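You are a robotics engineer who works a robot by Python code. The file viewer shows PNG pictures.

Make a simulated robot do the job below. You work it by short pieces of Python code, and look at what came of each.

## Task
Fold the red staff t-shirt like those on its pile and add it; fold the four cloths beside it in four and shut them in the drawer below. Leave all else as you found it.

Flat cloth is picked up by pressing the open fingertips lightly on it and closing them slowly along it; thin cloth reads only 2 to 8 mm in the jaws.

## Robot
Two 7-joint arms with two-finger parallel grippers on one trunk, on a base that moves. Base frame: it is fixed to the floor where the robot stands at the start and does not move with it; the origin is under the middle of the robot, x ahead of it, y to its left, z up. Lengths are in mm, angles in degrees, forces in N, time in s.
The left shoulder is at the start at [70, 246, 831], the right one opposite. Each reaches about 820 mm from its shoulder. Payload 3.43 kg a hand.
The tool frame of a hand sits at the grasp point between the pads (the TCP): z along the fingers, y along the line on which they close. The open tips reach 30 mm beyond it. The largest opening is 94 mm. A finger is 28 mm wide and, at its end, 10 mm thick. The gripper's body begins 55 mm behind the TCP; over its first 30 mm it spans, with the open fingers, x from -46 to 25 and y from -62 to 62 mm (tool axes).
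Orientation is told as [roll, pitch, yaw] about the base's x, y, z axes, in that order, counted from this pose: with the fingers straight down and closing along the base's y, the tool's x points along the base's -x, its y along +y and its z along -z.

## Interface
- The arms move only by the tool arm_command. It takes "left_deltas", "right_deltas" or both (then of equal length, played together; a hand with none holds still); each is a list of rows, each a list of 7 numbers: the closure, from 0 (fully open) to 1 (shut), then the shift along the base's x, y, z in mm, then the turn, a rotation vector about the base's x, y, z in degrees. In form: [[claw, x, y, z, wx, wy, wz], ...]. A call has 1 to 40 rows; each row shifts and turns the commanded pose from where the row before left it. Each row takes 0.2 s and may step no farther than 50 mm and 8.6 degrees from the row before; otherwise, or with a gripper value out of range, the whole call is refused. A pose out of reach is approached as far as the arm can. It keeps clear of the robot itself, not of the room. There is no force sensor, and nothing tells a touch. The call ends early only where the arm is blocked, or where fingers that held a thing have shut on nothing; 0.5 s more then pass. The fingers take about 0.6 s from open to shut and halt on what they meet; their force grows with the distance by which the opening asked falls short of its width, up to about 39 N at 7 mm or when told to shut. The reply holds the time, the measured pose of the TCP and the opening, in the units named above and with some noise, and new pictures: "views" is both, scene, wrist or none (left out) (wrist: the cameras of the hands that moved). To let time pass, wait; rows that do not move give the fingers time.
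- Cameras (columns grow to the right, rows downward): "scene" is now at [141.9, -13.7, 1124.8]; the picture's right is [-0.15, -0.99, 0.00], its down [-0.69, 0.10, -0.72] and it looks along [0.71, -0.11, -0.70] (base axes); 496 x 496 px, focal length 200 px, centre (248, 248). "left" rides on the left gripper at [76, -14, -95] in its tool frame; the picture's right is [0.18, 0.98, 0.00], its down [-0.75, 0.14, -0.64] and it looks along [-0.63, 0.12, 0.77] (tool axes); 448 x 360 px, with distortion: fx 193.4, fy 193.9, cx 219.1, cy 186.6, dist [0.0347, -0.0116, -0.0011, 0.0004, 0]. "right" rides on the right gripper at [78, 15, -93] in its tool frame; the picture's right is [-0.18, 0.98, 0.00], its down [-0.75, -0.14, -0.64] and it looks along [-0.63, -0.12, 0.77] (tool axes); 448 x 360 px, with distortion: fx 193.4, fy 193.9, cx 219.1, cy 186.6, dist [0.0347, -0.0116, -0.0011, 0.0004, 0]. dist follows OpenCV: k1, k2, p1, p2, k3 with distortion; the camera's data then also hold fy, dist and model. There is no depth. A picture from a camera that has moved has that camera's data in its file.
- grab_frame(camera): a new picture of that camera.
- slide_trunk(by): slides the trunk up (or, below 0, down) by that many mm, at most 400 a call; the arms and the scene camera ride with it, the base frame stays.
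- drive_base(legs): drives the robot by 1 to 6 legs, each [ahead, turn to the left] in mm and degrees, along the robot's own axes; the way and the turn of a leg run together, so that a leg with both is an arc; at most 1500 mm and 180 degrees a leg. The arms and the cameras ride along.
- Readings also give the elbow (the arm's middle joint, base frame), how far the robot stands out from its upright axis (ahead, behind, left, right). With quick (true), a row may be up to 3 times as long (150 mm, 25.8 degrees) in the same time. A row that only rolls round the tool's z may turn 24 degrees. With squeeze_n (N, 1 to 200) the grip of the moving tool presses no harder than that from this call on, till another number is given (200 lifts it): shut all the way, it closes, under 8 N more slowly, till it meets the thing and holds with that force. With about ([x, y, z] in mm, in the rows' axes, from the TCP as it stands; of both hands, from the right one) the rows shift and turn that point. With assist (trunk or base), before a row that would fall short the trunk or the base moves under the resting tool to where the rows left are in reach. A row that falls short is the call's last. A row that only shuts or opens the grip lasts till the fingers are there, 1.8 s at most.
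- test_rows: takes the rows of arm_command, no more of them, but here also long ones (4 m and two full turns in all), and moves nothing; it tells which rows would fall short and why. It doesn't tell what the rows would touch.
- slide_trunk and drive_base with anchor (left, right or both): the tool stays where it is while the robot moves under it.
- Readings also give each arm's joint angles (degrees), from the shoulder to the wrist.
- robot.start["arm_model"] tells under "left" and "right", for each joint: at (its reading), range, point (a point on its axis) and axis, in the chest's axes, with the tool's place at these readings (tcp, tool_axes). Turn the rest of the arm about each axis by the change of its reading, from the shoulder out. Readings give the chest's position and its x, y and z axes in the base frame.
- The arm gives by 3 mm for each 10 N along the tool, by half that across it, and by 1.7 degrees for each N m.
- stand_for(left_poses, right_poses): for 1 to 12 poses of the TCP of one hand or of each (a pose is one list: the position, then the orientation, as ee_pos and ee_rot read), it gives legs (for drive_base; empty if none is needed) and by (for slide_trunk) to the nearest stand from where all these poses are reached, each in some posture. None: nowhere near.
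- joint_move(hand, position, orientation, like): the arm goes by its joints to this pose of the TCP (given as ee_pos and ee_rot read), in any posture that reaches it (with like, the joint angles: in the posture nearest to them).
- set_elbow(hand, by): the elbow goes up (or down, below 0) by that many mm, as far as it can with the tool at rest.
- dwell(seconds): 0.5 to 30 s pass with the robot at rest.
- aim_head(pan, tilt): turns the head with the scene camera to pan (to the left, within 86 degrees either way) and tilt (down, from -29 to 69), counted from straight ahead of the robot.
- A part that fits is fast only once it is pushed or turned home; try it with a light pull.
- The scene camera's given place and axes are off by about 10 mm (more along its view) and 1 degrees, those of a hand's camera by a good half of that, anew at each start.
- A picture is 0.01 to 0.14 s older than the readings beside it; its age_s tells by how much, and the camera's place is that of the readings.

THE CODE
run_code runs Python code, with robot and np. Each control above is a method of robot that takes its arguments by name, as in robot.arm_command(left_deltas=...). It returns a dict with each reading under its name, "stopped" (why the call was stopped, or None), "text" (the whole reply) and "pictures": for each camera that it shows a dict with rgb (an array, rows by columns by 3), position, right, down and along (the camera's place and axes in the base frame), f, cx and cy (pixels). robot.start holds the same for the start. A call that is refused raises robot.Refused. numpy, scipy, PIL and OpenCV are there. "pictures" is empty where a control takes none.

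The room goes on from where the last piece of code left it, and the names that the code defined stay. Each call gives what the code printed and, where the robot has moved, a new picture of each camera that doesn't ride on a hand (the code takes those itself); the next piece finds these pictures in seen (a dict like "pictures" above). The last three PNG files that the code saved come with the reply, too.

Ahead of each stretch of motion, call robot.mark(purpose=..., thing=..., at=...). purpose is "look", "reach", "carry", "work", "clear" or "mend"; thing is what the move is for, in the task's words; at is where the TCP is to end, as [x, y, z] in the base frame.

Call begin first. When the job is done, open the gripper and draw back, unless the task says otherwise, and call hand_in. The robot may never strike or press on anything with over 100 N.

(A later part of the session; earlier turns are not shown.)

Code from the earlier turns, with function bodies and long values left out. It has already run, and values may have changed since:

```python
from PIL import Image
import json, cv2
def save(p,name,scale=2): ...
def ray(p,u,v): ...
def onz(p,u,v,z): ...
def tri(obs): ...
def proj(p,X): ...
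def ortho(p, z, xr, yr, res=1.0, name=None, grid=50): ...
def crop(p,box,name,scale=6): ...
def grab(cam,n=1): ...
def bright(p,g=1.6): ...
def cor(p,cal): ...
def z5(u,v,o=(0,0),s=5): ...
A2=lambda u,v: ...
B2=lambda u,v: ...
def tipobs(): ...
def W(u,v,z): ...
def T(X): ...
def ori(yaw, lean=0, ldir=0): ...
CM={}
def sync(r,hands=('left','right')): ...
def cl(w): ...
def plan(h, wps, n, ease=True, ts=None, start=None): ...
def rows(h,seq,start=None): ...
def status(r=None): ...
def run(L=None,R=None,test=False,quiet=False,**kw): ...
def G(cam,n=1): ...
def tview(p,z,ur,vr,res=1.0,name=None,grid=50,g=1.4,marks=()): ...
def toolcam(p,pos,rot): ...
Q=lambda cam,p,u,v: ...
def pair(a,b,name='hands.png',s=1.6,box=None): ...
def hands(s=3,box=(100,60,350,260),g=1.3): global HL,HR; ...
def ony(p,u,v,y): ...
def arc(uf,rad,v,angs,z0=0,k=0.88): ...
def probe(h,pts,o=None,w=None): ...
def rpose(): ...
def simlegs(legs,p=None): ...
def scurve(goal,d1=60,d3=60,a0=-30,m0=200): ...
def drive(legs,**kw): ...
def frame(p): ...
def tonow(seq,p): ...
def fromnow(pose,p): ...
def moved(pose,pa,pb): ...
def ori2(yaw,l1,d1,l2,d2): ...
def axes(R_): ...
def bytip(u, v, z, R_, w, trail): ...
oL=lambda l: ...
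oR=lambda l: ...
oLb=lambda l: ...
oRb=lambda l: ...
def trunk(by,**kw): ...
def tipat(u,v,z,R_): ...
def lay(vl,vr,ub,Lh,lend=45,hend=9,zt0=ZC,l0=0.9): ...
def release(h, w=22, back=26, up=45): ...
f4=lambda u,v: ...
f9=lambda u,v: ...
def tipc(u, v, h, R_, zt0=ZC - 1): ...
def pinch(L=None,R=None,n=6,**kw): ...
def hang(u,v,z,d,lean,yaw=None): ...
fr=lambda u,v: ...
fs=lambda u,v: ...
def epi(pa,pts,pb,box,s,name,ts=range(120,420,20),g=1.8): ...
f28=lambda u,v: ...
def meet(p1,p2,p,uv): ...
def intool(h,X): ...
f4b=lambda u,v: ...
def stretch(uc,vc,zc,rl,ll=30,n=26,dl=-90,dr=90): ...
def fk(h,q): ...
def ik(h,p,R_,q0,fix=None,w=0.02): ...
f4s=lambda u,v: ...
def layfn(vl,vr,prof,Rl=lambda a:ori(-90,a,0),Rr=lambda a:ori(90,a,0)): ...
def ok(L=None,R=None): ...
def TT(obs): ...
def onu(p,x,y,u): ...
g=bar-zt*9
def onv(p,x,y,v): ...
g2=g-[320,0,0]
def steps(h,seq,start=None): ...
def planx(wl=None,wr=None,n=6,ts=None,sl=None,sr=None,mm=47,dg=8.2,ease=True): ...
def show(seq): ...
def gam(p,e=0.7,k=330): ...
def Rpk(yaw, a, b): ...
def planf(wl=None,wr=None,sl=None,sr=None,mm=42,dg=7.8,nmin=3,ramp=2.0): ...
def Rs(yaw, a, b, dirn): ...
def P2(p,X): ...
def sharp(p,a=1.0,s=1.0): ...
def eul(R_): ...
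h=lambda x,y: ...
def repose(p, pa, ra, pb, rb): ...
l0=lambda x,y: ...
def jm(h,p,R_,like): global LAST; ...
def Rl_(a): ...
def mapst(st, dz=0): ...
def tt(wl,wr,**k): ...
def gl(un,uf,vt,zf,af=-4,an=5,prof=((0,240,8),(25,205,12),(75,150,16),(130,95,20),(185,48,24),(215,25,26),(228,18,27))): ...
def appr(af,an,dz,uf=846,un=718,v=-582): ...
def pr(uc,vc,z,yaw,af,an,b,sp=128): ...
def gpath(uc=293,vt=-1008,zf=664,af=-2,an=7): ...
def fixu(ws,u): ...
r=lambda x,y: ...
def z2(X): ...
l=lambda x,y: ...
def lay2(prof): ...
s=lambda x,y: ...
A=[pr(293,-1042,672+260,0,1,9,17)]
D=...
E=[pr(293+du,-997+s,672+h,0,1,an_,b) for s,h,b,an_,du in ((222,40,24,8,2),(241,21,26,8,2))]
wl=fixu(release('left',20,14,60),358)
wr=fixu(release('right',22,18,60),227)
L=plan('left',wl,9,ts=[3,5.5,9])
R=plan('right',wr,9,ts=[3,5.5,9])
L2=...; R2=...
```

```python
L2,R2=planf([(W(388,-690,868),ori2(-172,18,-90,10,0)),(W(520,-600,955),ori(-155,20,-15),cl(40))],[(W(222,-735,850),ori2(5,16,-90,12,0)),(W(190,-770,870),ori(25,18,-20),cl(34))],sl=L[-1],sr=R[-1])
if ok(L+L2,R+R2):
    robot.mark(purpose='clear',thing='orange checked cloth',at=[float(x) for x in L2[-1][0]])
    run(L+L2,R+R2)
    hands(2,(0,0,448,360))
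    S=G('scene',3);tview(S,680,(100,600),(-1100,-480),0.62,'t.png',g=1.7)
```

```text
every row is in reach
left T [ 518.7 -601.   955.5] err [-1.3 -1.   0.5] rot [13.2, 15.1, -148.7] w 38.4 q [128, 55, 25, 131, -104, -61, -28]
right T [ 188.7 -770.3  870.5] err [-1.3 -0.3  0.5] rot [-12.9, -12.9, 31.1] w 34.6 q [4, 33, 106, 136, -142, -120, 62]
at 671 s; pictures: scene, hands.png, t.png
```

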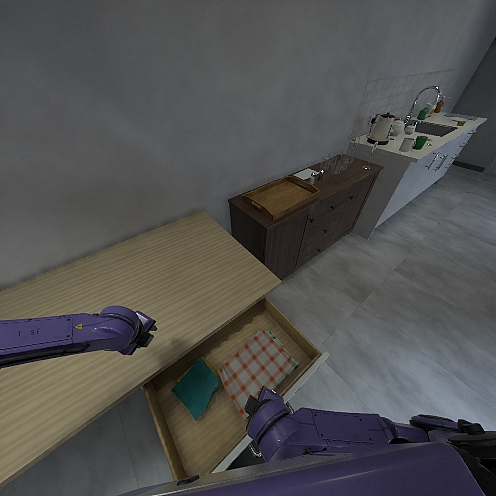

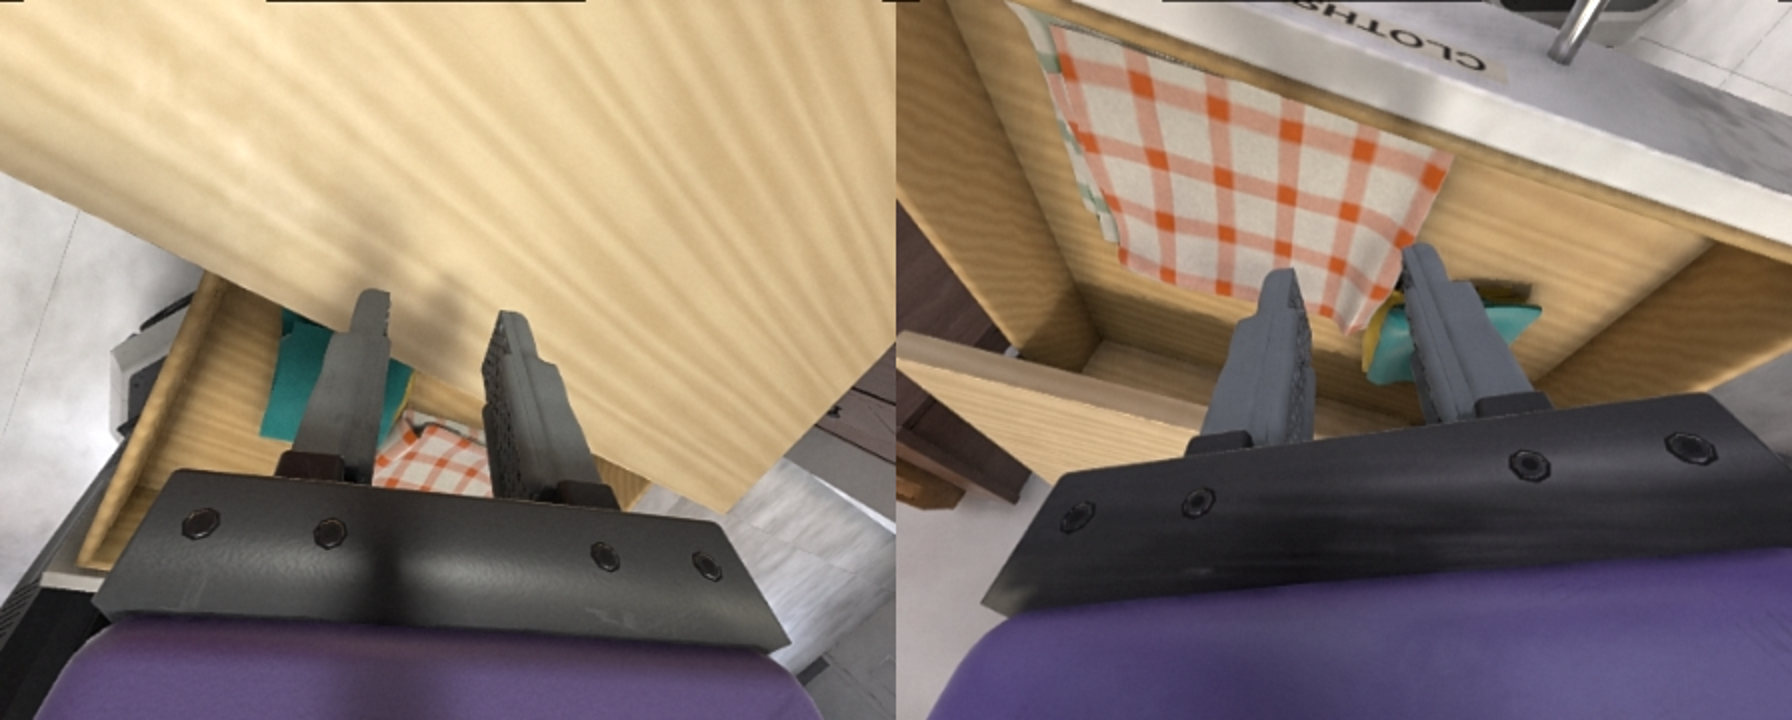

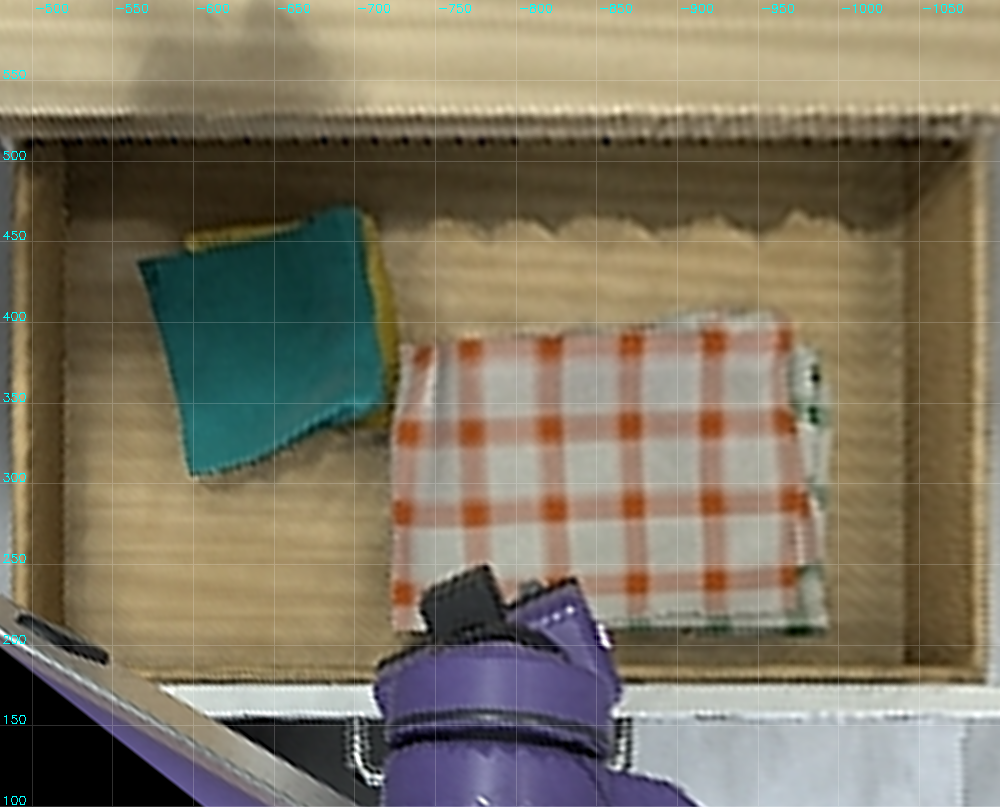

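```python
HR=G('right',3)
crop(bright(HR,1.2),(200,110,340,210),'r.png',7)
crop(bright(S,2.0),(165,350,255,430),'s.png',11)
Rh=ori(90,40,0)
wr=[(W(120,-780,830),ori(60,28,-5)),(W(72,-782,765),Rh),(W(107,-782,713),Rh),(W(430,-782,713),Rh)]
_,R=planf(None,wr);print(len(R));t=run(None,R,test=True)
print(T(g),T(g2))
```

```text
21
right hand would fall short: row 1, 2, 3, 4, 5, 6, 7, 8, 9 (row 1: the arm would meet the robot's body; short by 6.0 mm and 2.0 degrees; another posture of the arm reaches the last pose; with assist the robot looks for a place from which the rows are in reach)
[ 364.54293766 -813.10825062  712.89439999] [  45.52939086 -788.00133999  712.89439999]
at 671 s; pictures: scene, r.png, s.png
```

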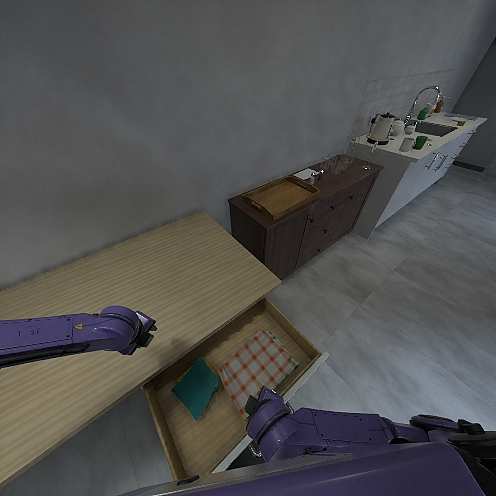

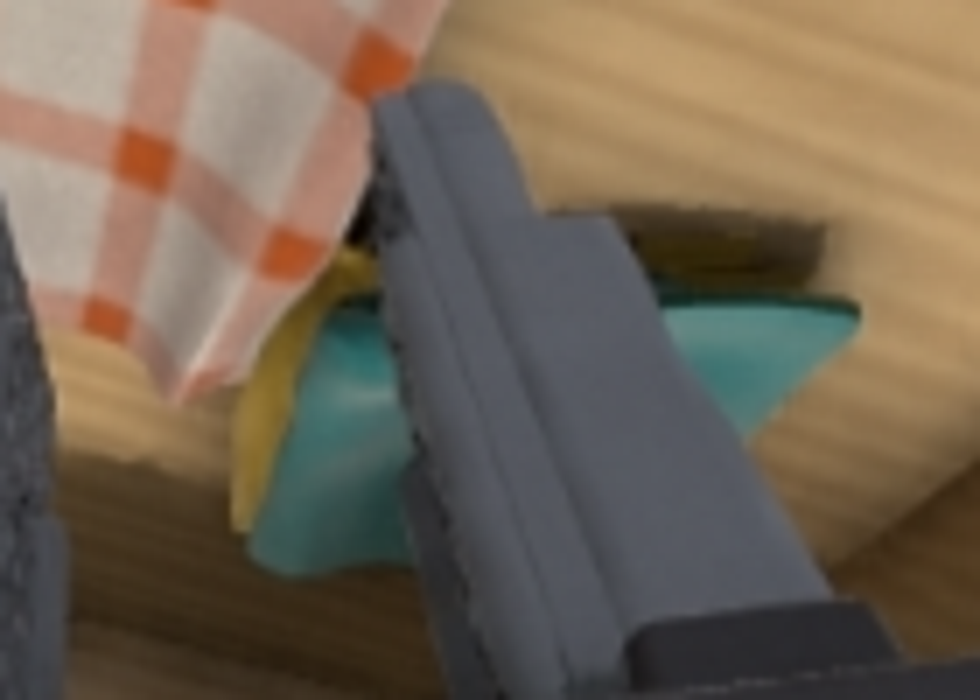

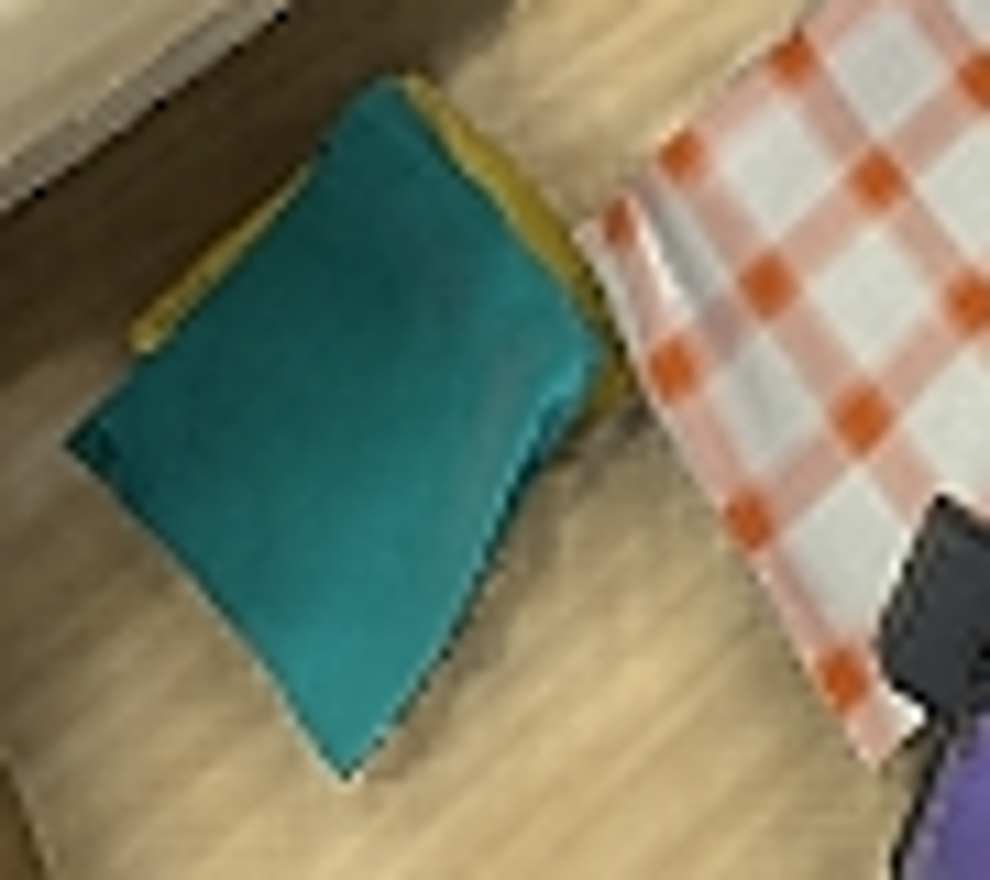

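```python
r=lambda x,y:(HR,200+x/7,110+y/7); s=lambda x,y:(S,165+x/11,350+y/11)
print('orange peak',TT([r(178,400),s(625,198)]),'orange sq',TT([r(145,160),s(768,288)]))
print('teal corner',TT([r(860,315),s(345,778)]),'teal far',TT([r(275,570),s(385,80)]),'hump',TT([r(365,400),s(530,380)]))
print(rpose())
for legs in ([[-48,29]],[[-60,20]],[[-70,0]],[[-90,10]],[[-60,0],[0,29]]):
    st=simlegs(legs);m=mapst(st)
    wr=[m(w) for w in [(W(120,-782,830),ori(70,28,0)),(W(74,-782,765),Rh),(W(107,-782,713),Rh),(W(430,-782,713),Rh)]]
    _,R=planf(None,wr);t=robot.test_rows(right_deltas=rows('right',R));print(legs,st.round(0),len(R),t['text'][:260])
```

```text
orange peak (array([ 372.8, -747.9,  713.5]), ([1.2, 1.2],)) orange sq (array([ 329.2, -773.4,  679.1]), ([1.1, 1.1],))
teal corner (array([ 302.6, -600.5,  689.7]), ([0.8, 0.8],)) teal far (array([ 459. , -698.5,  699.8]), ([2.7, 2.7],)) hump (array([ 349.9, -699.9,  714.1]), ([5.6, 5.6],))
[  16.66497146 -616.70862547  -30.1       ]
[[-48, 29]] [ -29. -604.   -1.] 18 right hand would fall short: row 1, 2, 3, 4, 5, 6, 7 (row 1: the arm would meet the robot's body; short by 19.0 mm and 2.0 degrees; another posture of the arm reaches the last pose; with assist the robot looks for a place from which the rows are in reach)
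[[-60, 20]] [ -39. -596.  -10.] 18 right hand would fall short: row 2, 3, 4, 5, 6, 7 (row 2: the arm would meet the robot's body; short by 33.0 mm and 6.0 degrees; another posture of the arm reaches the last pose; with assist the robot looks for a place from which the rows are in reach)
[[-70, 0]] [ -44. -582.  -30.] 21 every row is in reach
[[-90, 10]] [ -65. -579.  -20.] 20 every row is in reach
[[-60, 0], [0, 29]] [ -35. -587.   -1.] 19 right hand would fall short: row 2, 3, 4, 5, 6, 7, 8 (row 2: the arm would meet the robot's body; short by 41.0 mm and 4.0 degrees; another posture of the arm reaches the last pose; with assist the robot looks for a place from which the rows are in reach)
at 671 s; pictures: scene
```

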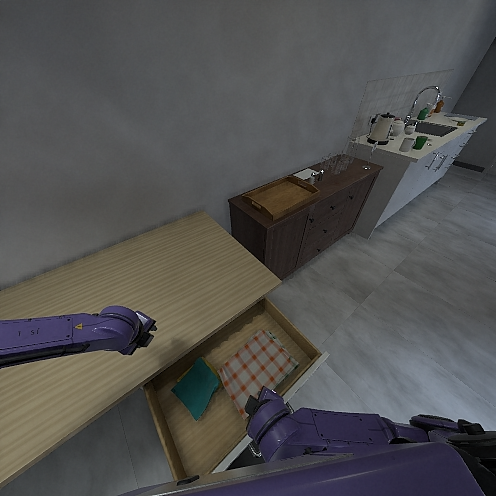

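```python
def hp(u,v,a,back=0):
    R_=ori(90,a,0);zt=T(axes(R_)[:,2]);return (W(*(np.array([u,v,706.])-zt*(9+back))),R_)
for a,v in ((22,-800),(22,-830),(28,-830),(18,-820)):
    wr=[(W(150,v,850),ori(65,a,0)),hp(113,v,a,62),hp(113,v,a),hp(250,v,40),hp(436,v,40)]
    _,R=planf(None,wr);t=robot.test_rows(right_deltas=rows('right',R));print(a,v,len(R),t['text'][:200])
```

```text
22 -800 19 every row is in reach
22 -830 19 every row is in reach
28 -830 20 every row is in reach
18 -820 19 every row is in reach
at 671 s; pictures: scene
```

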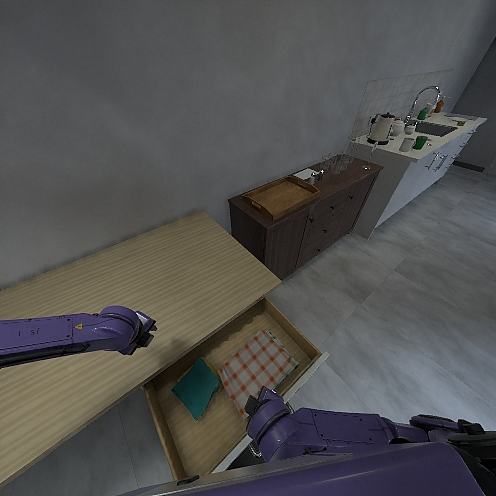

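```python
best=None
for a,v in ((32,-815),(32,-828),(30,-815),(30,-828),(28,-815),(28,-828)):
    wr=[(W(150,v,850),ori(65,a,0)),hp(113,v,a,62),hp(113,v,a),hp(250,v,a),hp(436,v,max(a,32))]
    _,R=planf(None,wr);t=robot.test_rows(right_deltas=rows('right',R))
    if 'every row' in t['text']: best=(a,v);break
print(best)
a,v=best
_,R=planf(None,[(W(150,v,850),ori(65,a,0)),hp(113,v,a,62)])
if ok(None,R):
    robot.mark(purpose='reach',thing='drawer',at=[float(x) for x in hp(113,v,a)[0]])
    run(None,R)
    HR=G('right',2)
    im=np.array(Image.fromarray(bright(HR,1.1)['rgb'].astype(np.uint8)).resize((1120,900),Image.BICUBIC))
    for vv in (-720,-760,-800,-840):
        for X,c in (((113,vv,706),(0,255,0)),((154,vv,767),(255,0,0))):
            q=np.array(P2(HR,W(*X))).ravel()*2.5;cv2.drawMarker(im,tuple(int(x) for x in q),c,cv2.MARKER_CROSS,14,1)
    Image.fromarray(im).save('r.png')
```

```text
(32, -828)
every row is in reach
left T [ 518.9 -600.8  955.1] err [-1.1 -0.8  0.1] rot [13.2, 15.1, -148.7] w 38.4 q [128, 55, 25, 131, -104, -61, -28]
right T [  74.  -828.6  766.6] err [-1.4 -0.6  0.4] rot [-32.1, -0.3, 94.6] w 34.6 q [70, 7, 10, 128, -162, -101, 84]
at 675 s; pictures: scene, r.png
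```

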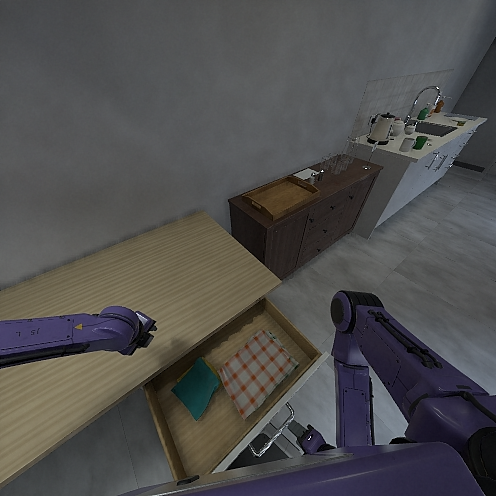

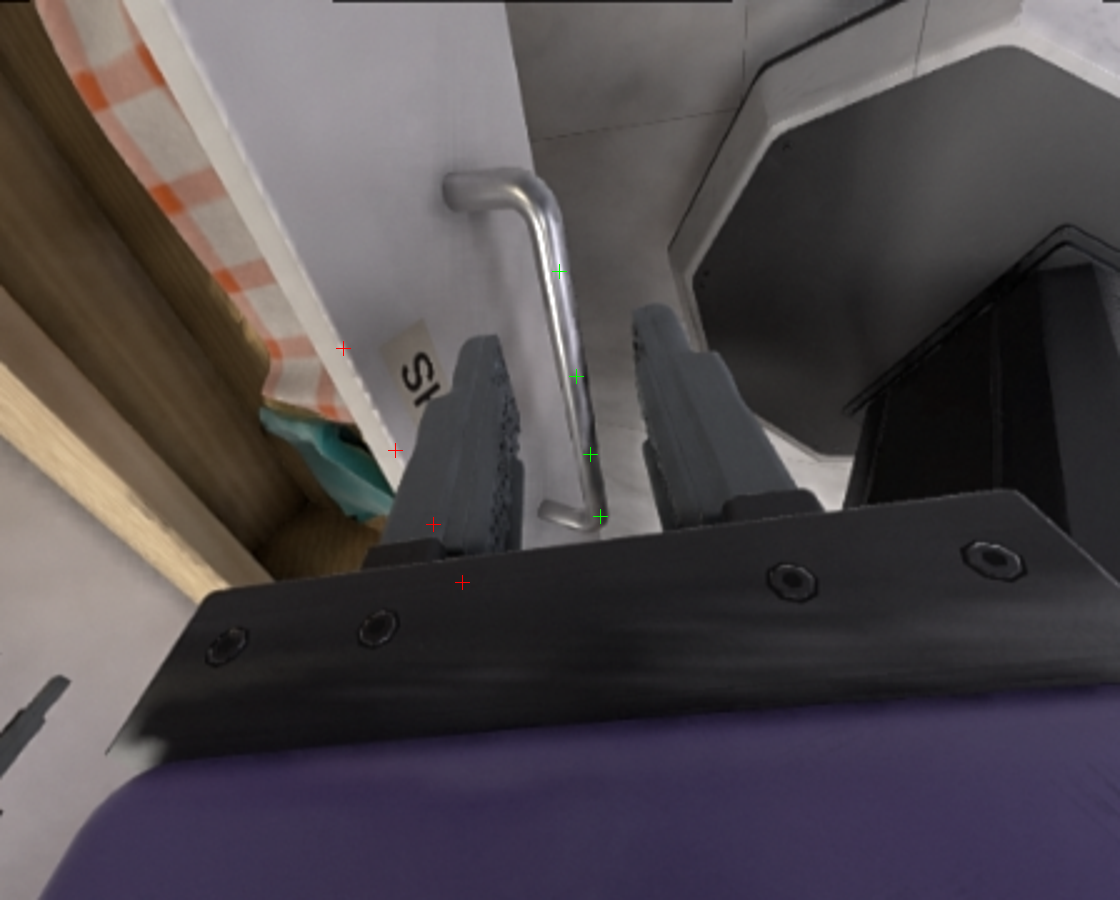

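```python
v=-826
R=plan('right',[hp(113,v,32)+(cl(30),)],4)
run(None,R,quiet=True)
run(None,[[CM['right'][0],CM['right'][1],1.0]],squeeze_n=25)
robot.mark(purpose='work',thing='drawer',at=[float(x) for x in hp(435,v,32)[0]])
R=plan('right',[hp(415,v,32),hp(435,v,32)],18,ts=[14.2,18])
print(np.round(np.diff([T(r[0])[0] for r in R])))
if ok(None,R):
    run(None,R)
    HR=G('right',2);crop(bright(HR,1.1),(0,0,448,300),'r.png',2.5)
```

```text
left T [ 518.8 -600.5  955.1] err [-1.2 -0.5  0.1] rot [13.2, 15.1, -148.7] w 38.4 q [128, 55, 25, 131, -103, -61, -28]
right T [ 108.7 -826.4  715. ] err [ 0.5 -0.4  1.4] rot [-32.2, 0.3, 95.0] w 11.8 q [68, -7, 7, 116, -158, -92, 91]
[20. 25. 28. 30. 31. 31. 29. 26. 23. 19. 15. 11.  8.  6.  4.  2.  1.]
every row is in reach
left T [ 518.7 -599.8  955.4] err [-1.3  0.2  0.4] rot [13.2, 15.1, -148.6] w 38.4 q [128, 55, 25, 131, -103, -61, -28]
right T [ 430.4 -824.6  714.6] err [0.2 1.4 1. ] rot [-32.0, 0.0, 95.1] w 11.8 q [78, -9, 28, 75, -148, -34, 40]
at 681 s; pictures: scene, r.png
```

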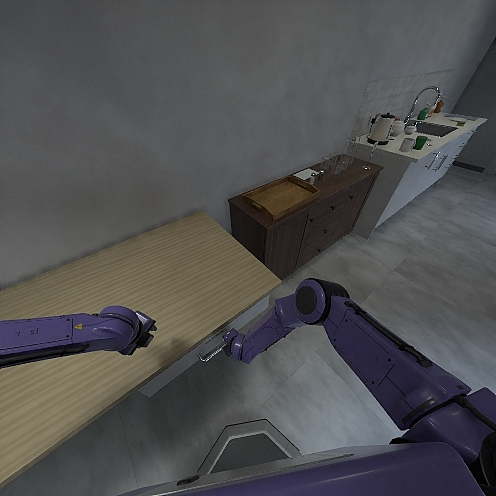

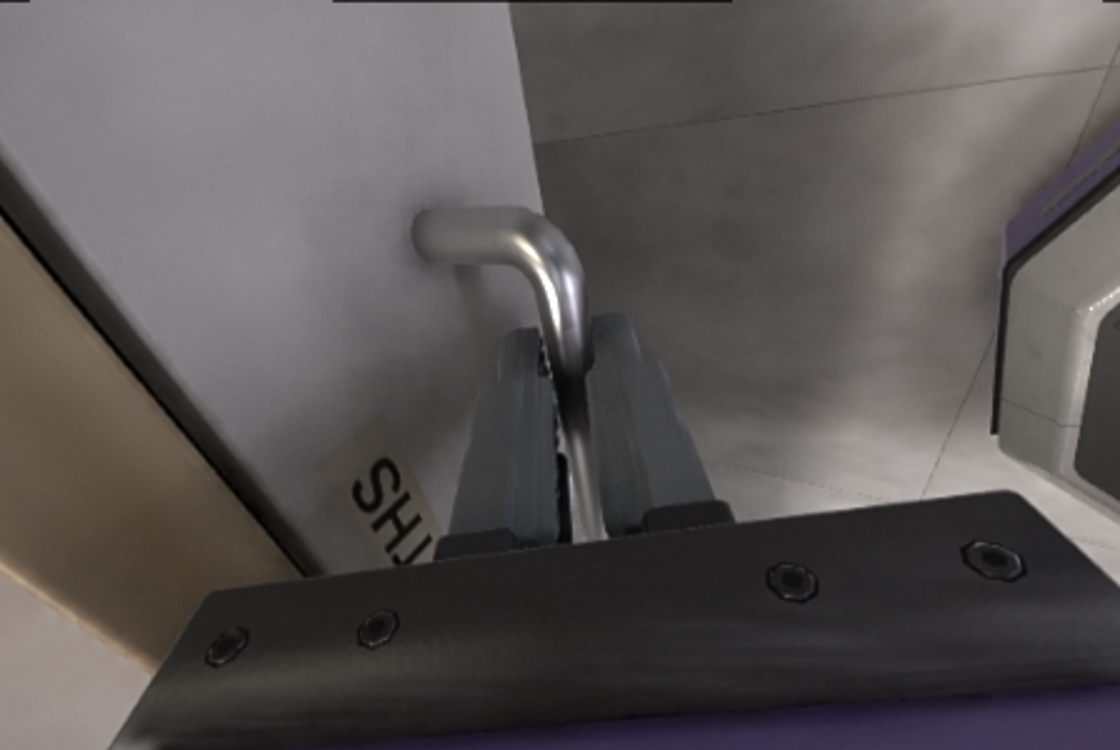

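```python
R=plan('right',[hp(439,v,32)],2,ease=False)
run(None,R)
```

```text
left T [ 517.9 -600.2  955.7] err [-2.1 -0.2  0.7] rot [13.2, 15.1, -148.7] w 38.4 q [128, 55, 25, 131, -103, -61, -28]
right T [ 431.5 -824.6  714.6] err [-2.7  1.4  1. ] rot [-31.9, 0.1, 95.0] w 11.8 q [78, -10, 28, 74, -147, -33, 39]
at 682 s; pictures: scene
```

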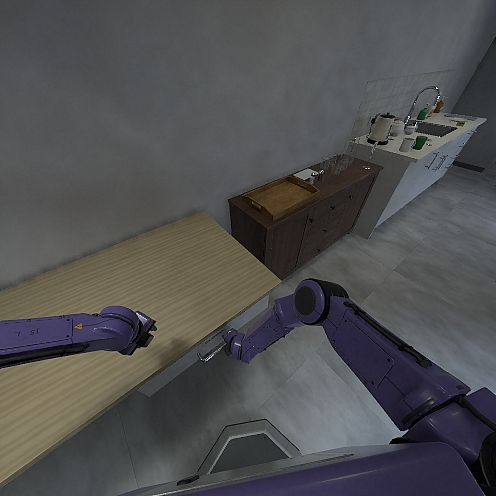

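```python
wr=[hp(437,v,32)+(cl(30),),hp(436,v,32,60)+(cl(32),),(W(345,-850,830),ori(80,25,-10),0.0)]
R=plan('right',wr,11,ts=[3,7,11])
L=plan('left',[(W(505,-590,965),None,0.0)],11)
if ok(L,R):
    robot.mark(purpose='clear',thing='drawer',at=[float(x) for x in wr[-1][0]])
    run(L,R,squeeze_n=200)
    HR=G('right',2);S=G('scene',3)
    im=np.array(Image.fromarray(bright(HR,1.1)['rgb'].astype(np.uint8)).resize((1120,900),Image.BICUBIC))
    for vv in (-720,-760,-800,-840):
        q=np.array(P2(HR,W(436,vv,706))).ravel()*2.5;cv2.drawMarker(im,tuple(int(x) for x in q),(0,255,0),cv2.MARKER_CROSS,14,1)
    Image.fromarray(im).save('r.png')
    crop(bright(S,1.8),(110,270,310,420),'s.png',5)
```

```text
every row is in reach
left T [ 503.7 -590.3  965.1] err [-1.3 -0.3  0.1] rot [13.3, 15.1, -148.7] w 91.5 q [133, 58, 22, 136, -104, -63, -27]
right T [ 344.4 -849.8  830.2] err [-0.6  0.2  0.2] rot [-25.3, -0.1, 84.5] w 94.1 q [102, 1, 32, 112, -131, -47, 48]
at 685 s; pictures: scene, r.png, s.png
```

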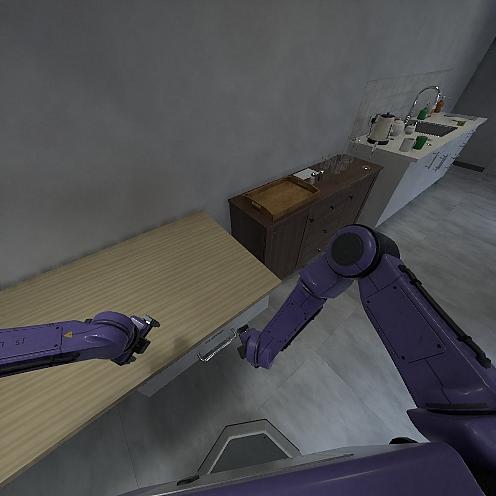

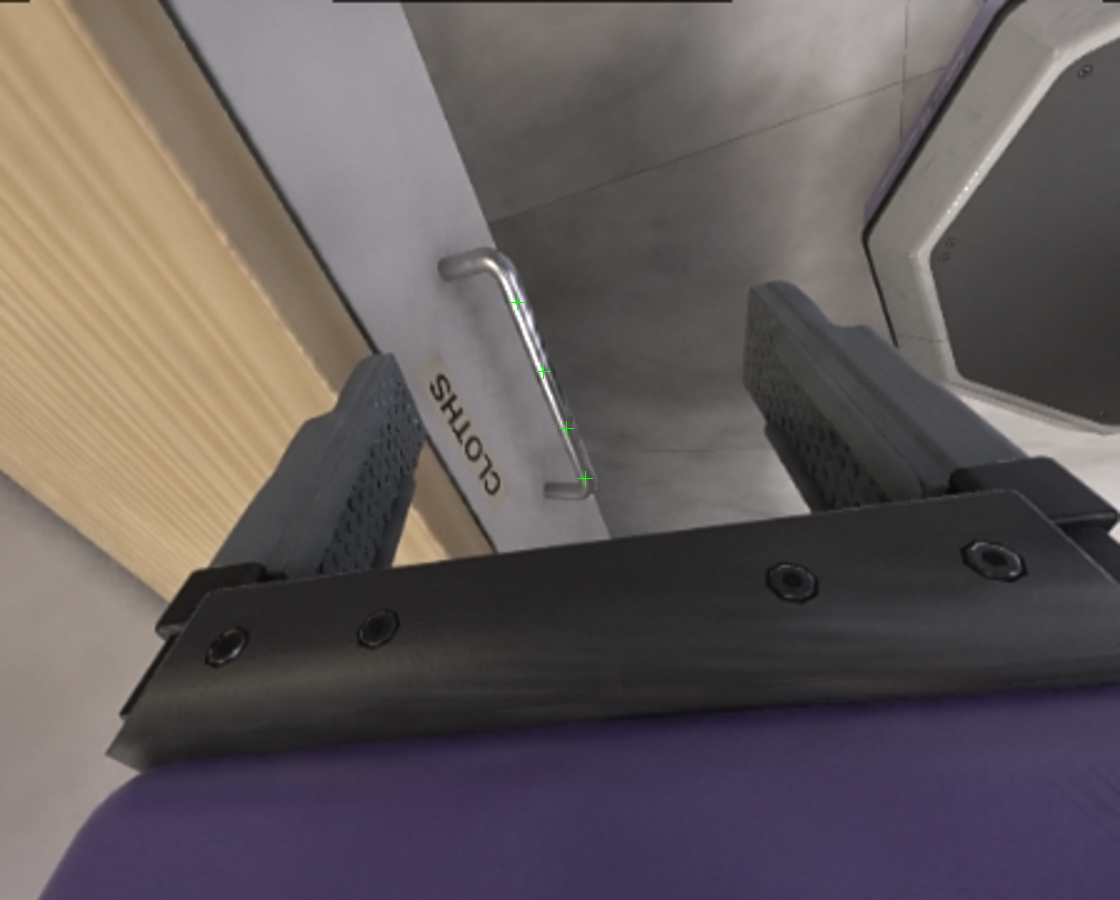

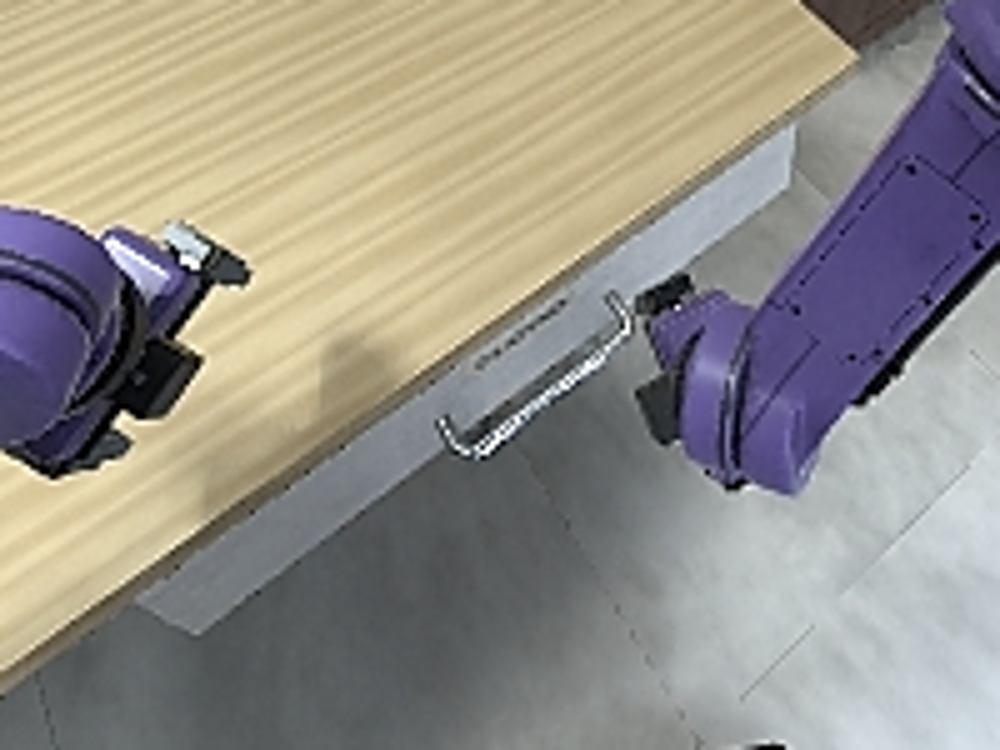

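```python
robot.mark(purpose='look',thing='red staff t-shirt',at=[float(x) for x in CM['left'][0]])
r_=robot.aim_head(pan=62,tilt=36)
S=G('scene',3)
q=np.array(P2(S,W(700,390,840))).ravel();print(q)
crop(bright(S,1.9),(int(q[0]-60),int(q[1]-45),int(q[0]+60),int(q[1]+45)),'s.png',8)
```

```text
[163.48630269 247.01396155]
at 686 s; pictures: scene, s.png
```

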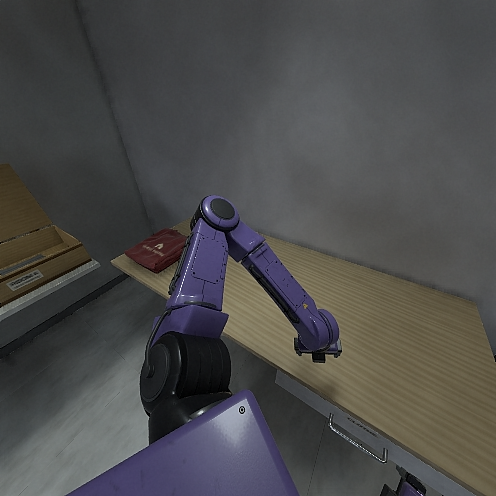

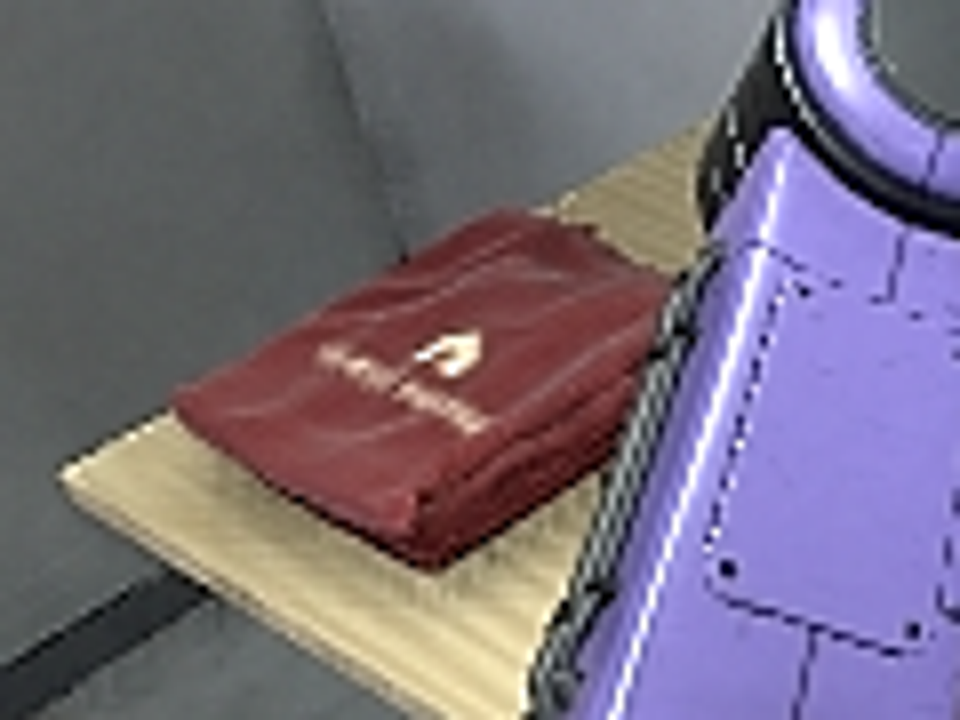

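Request:
hand_in()

```text
Handed in.
```

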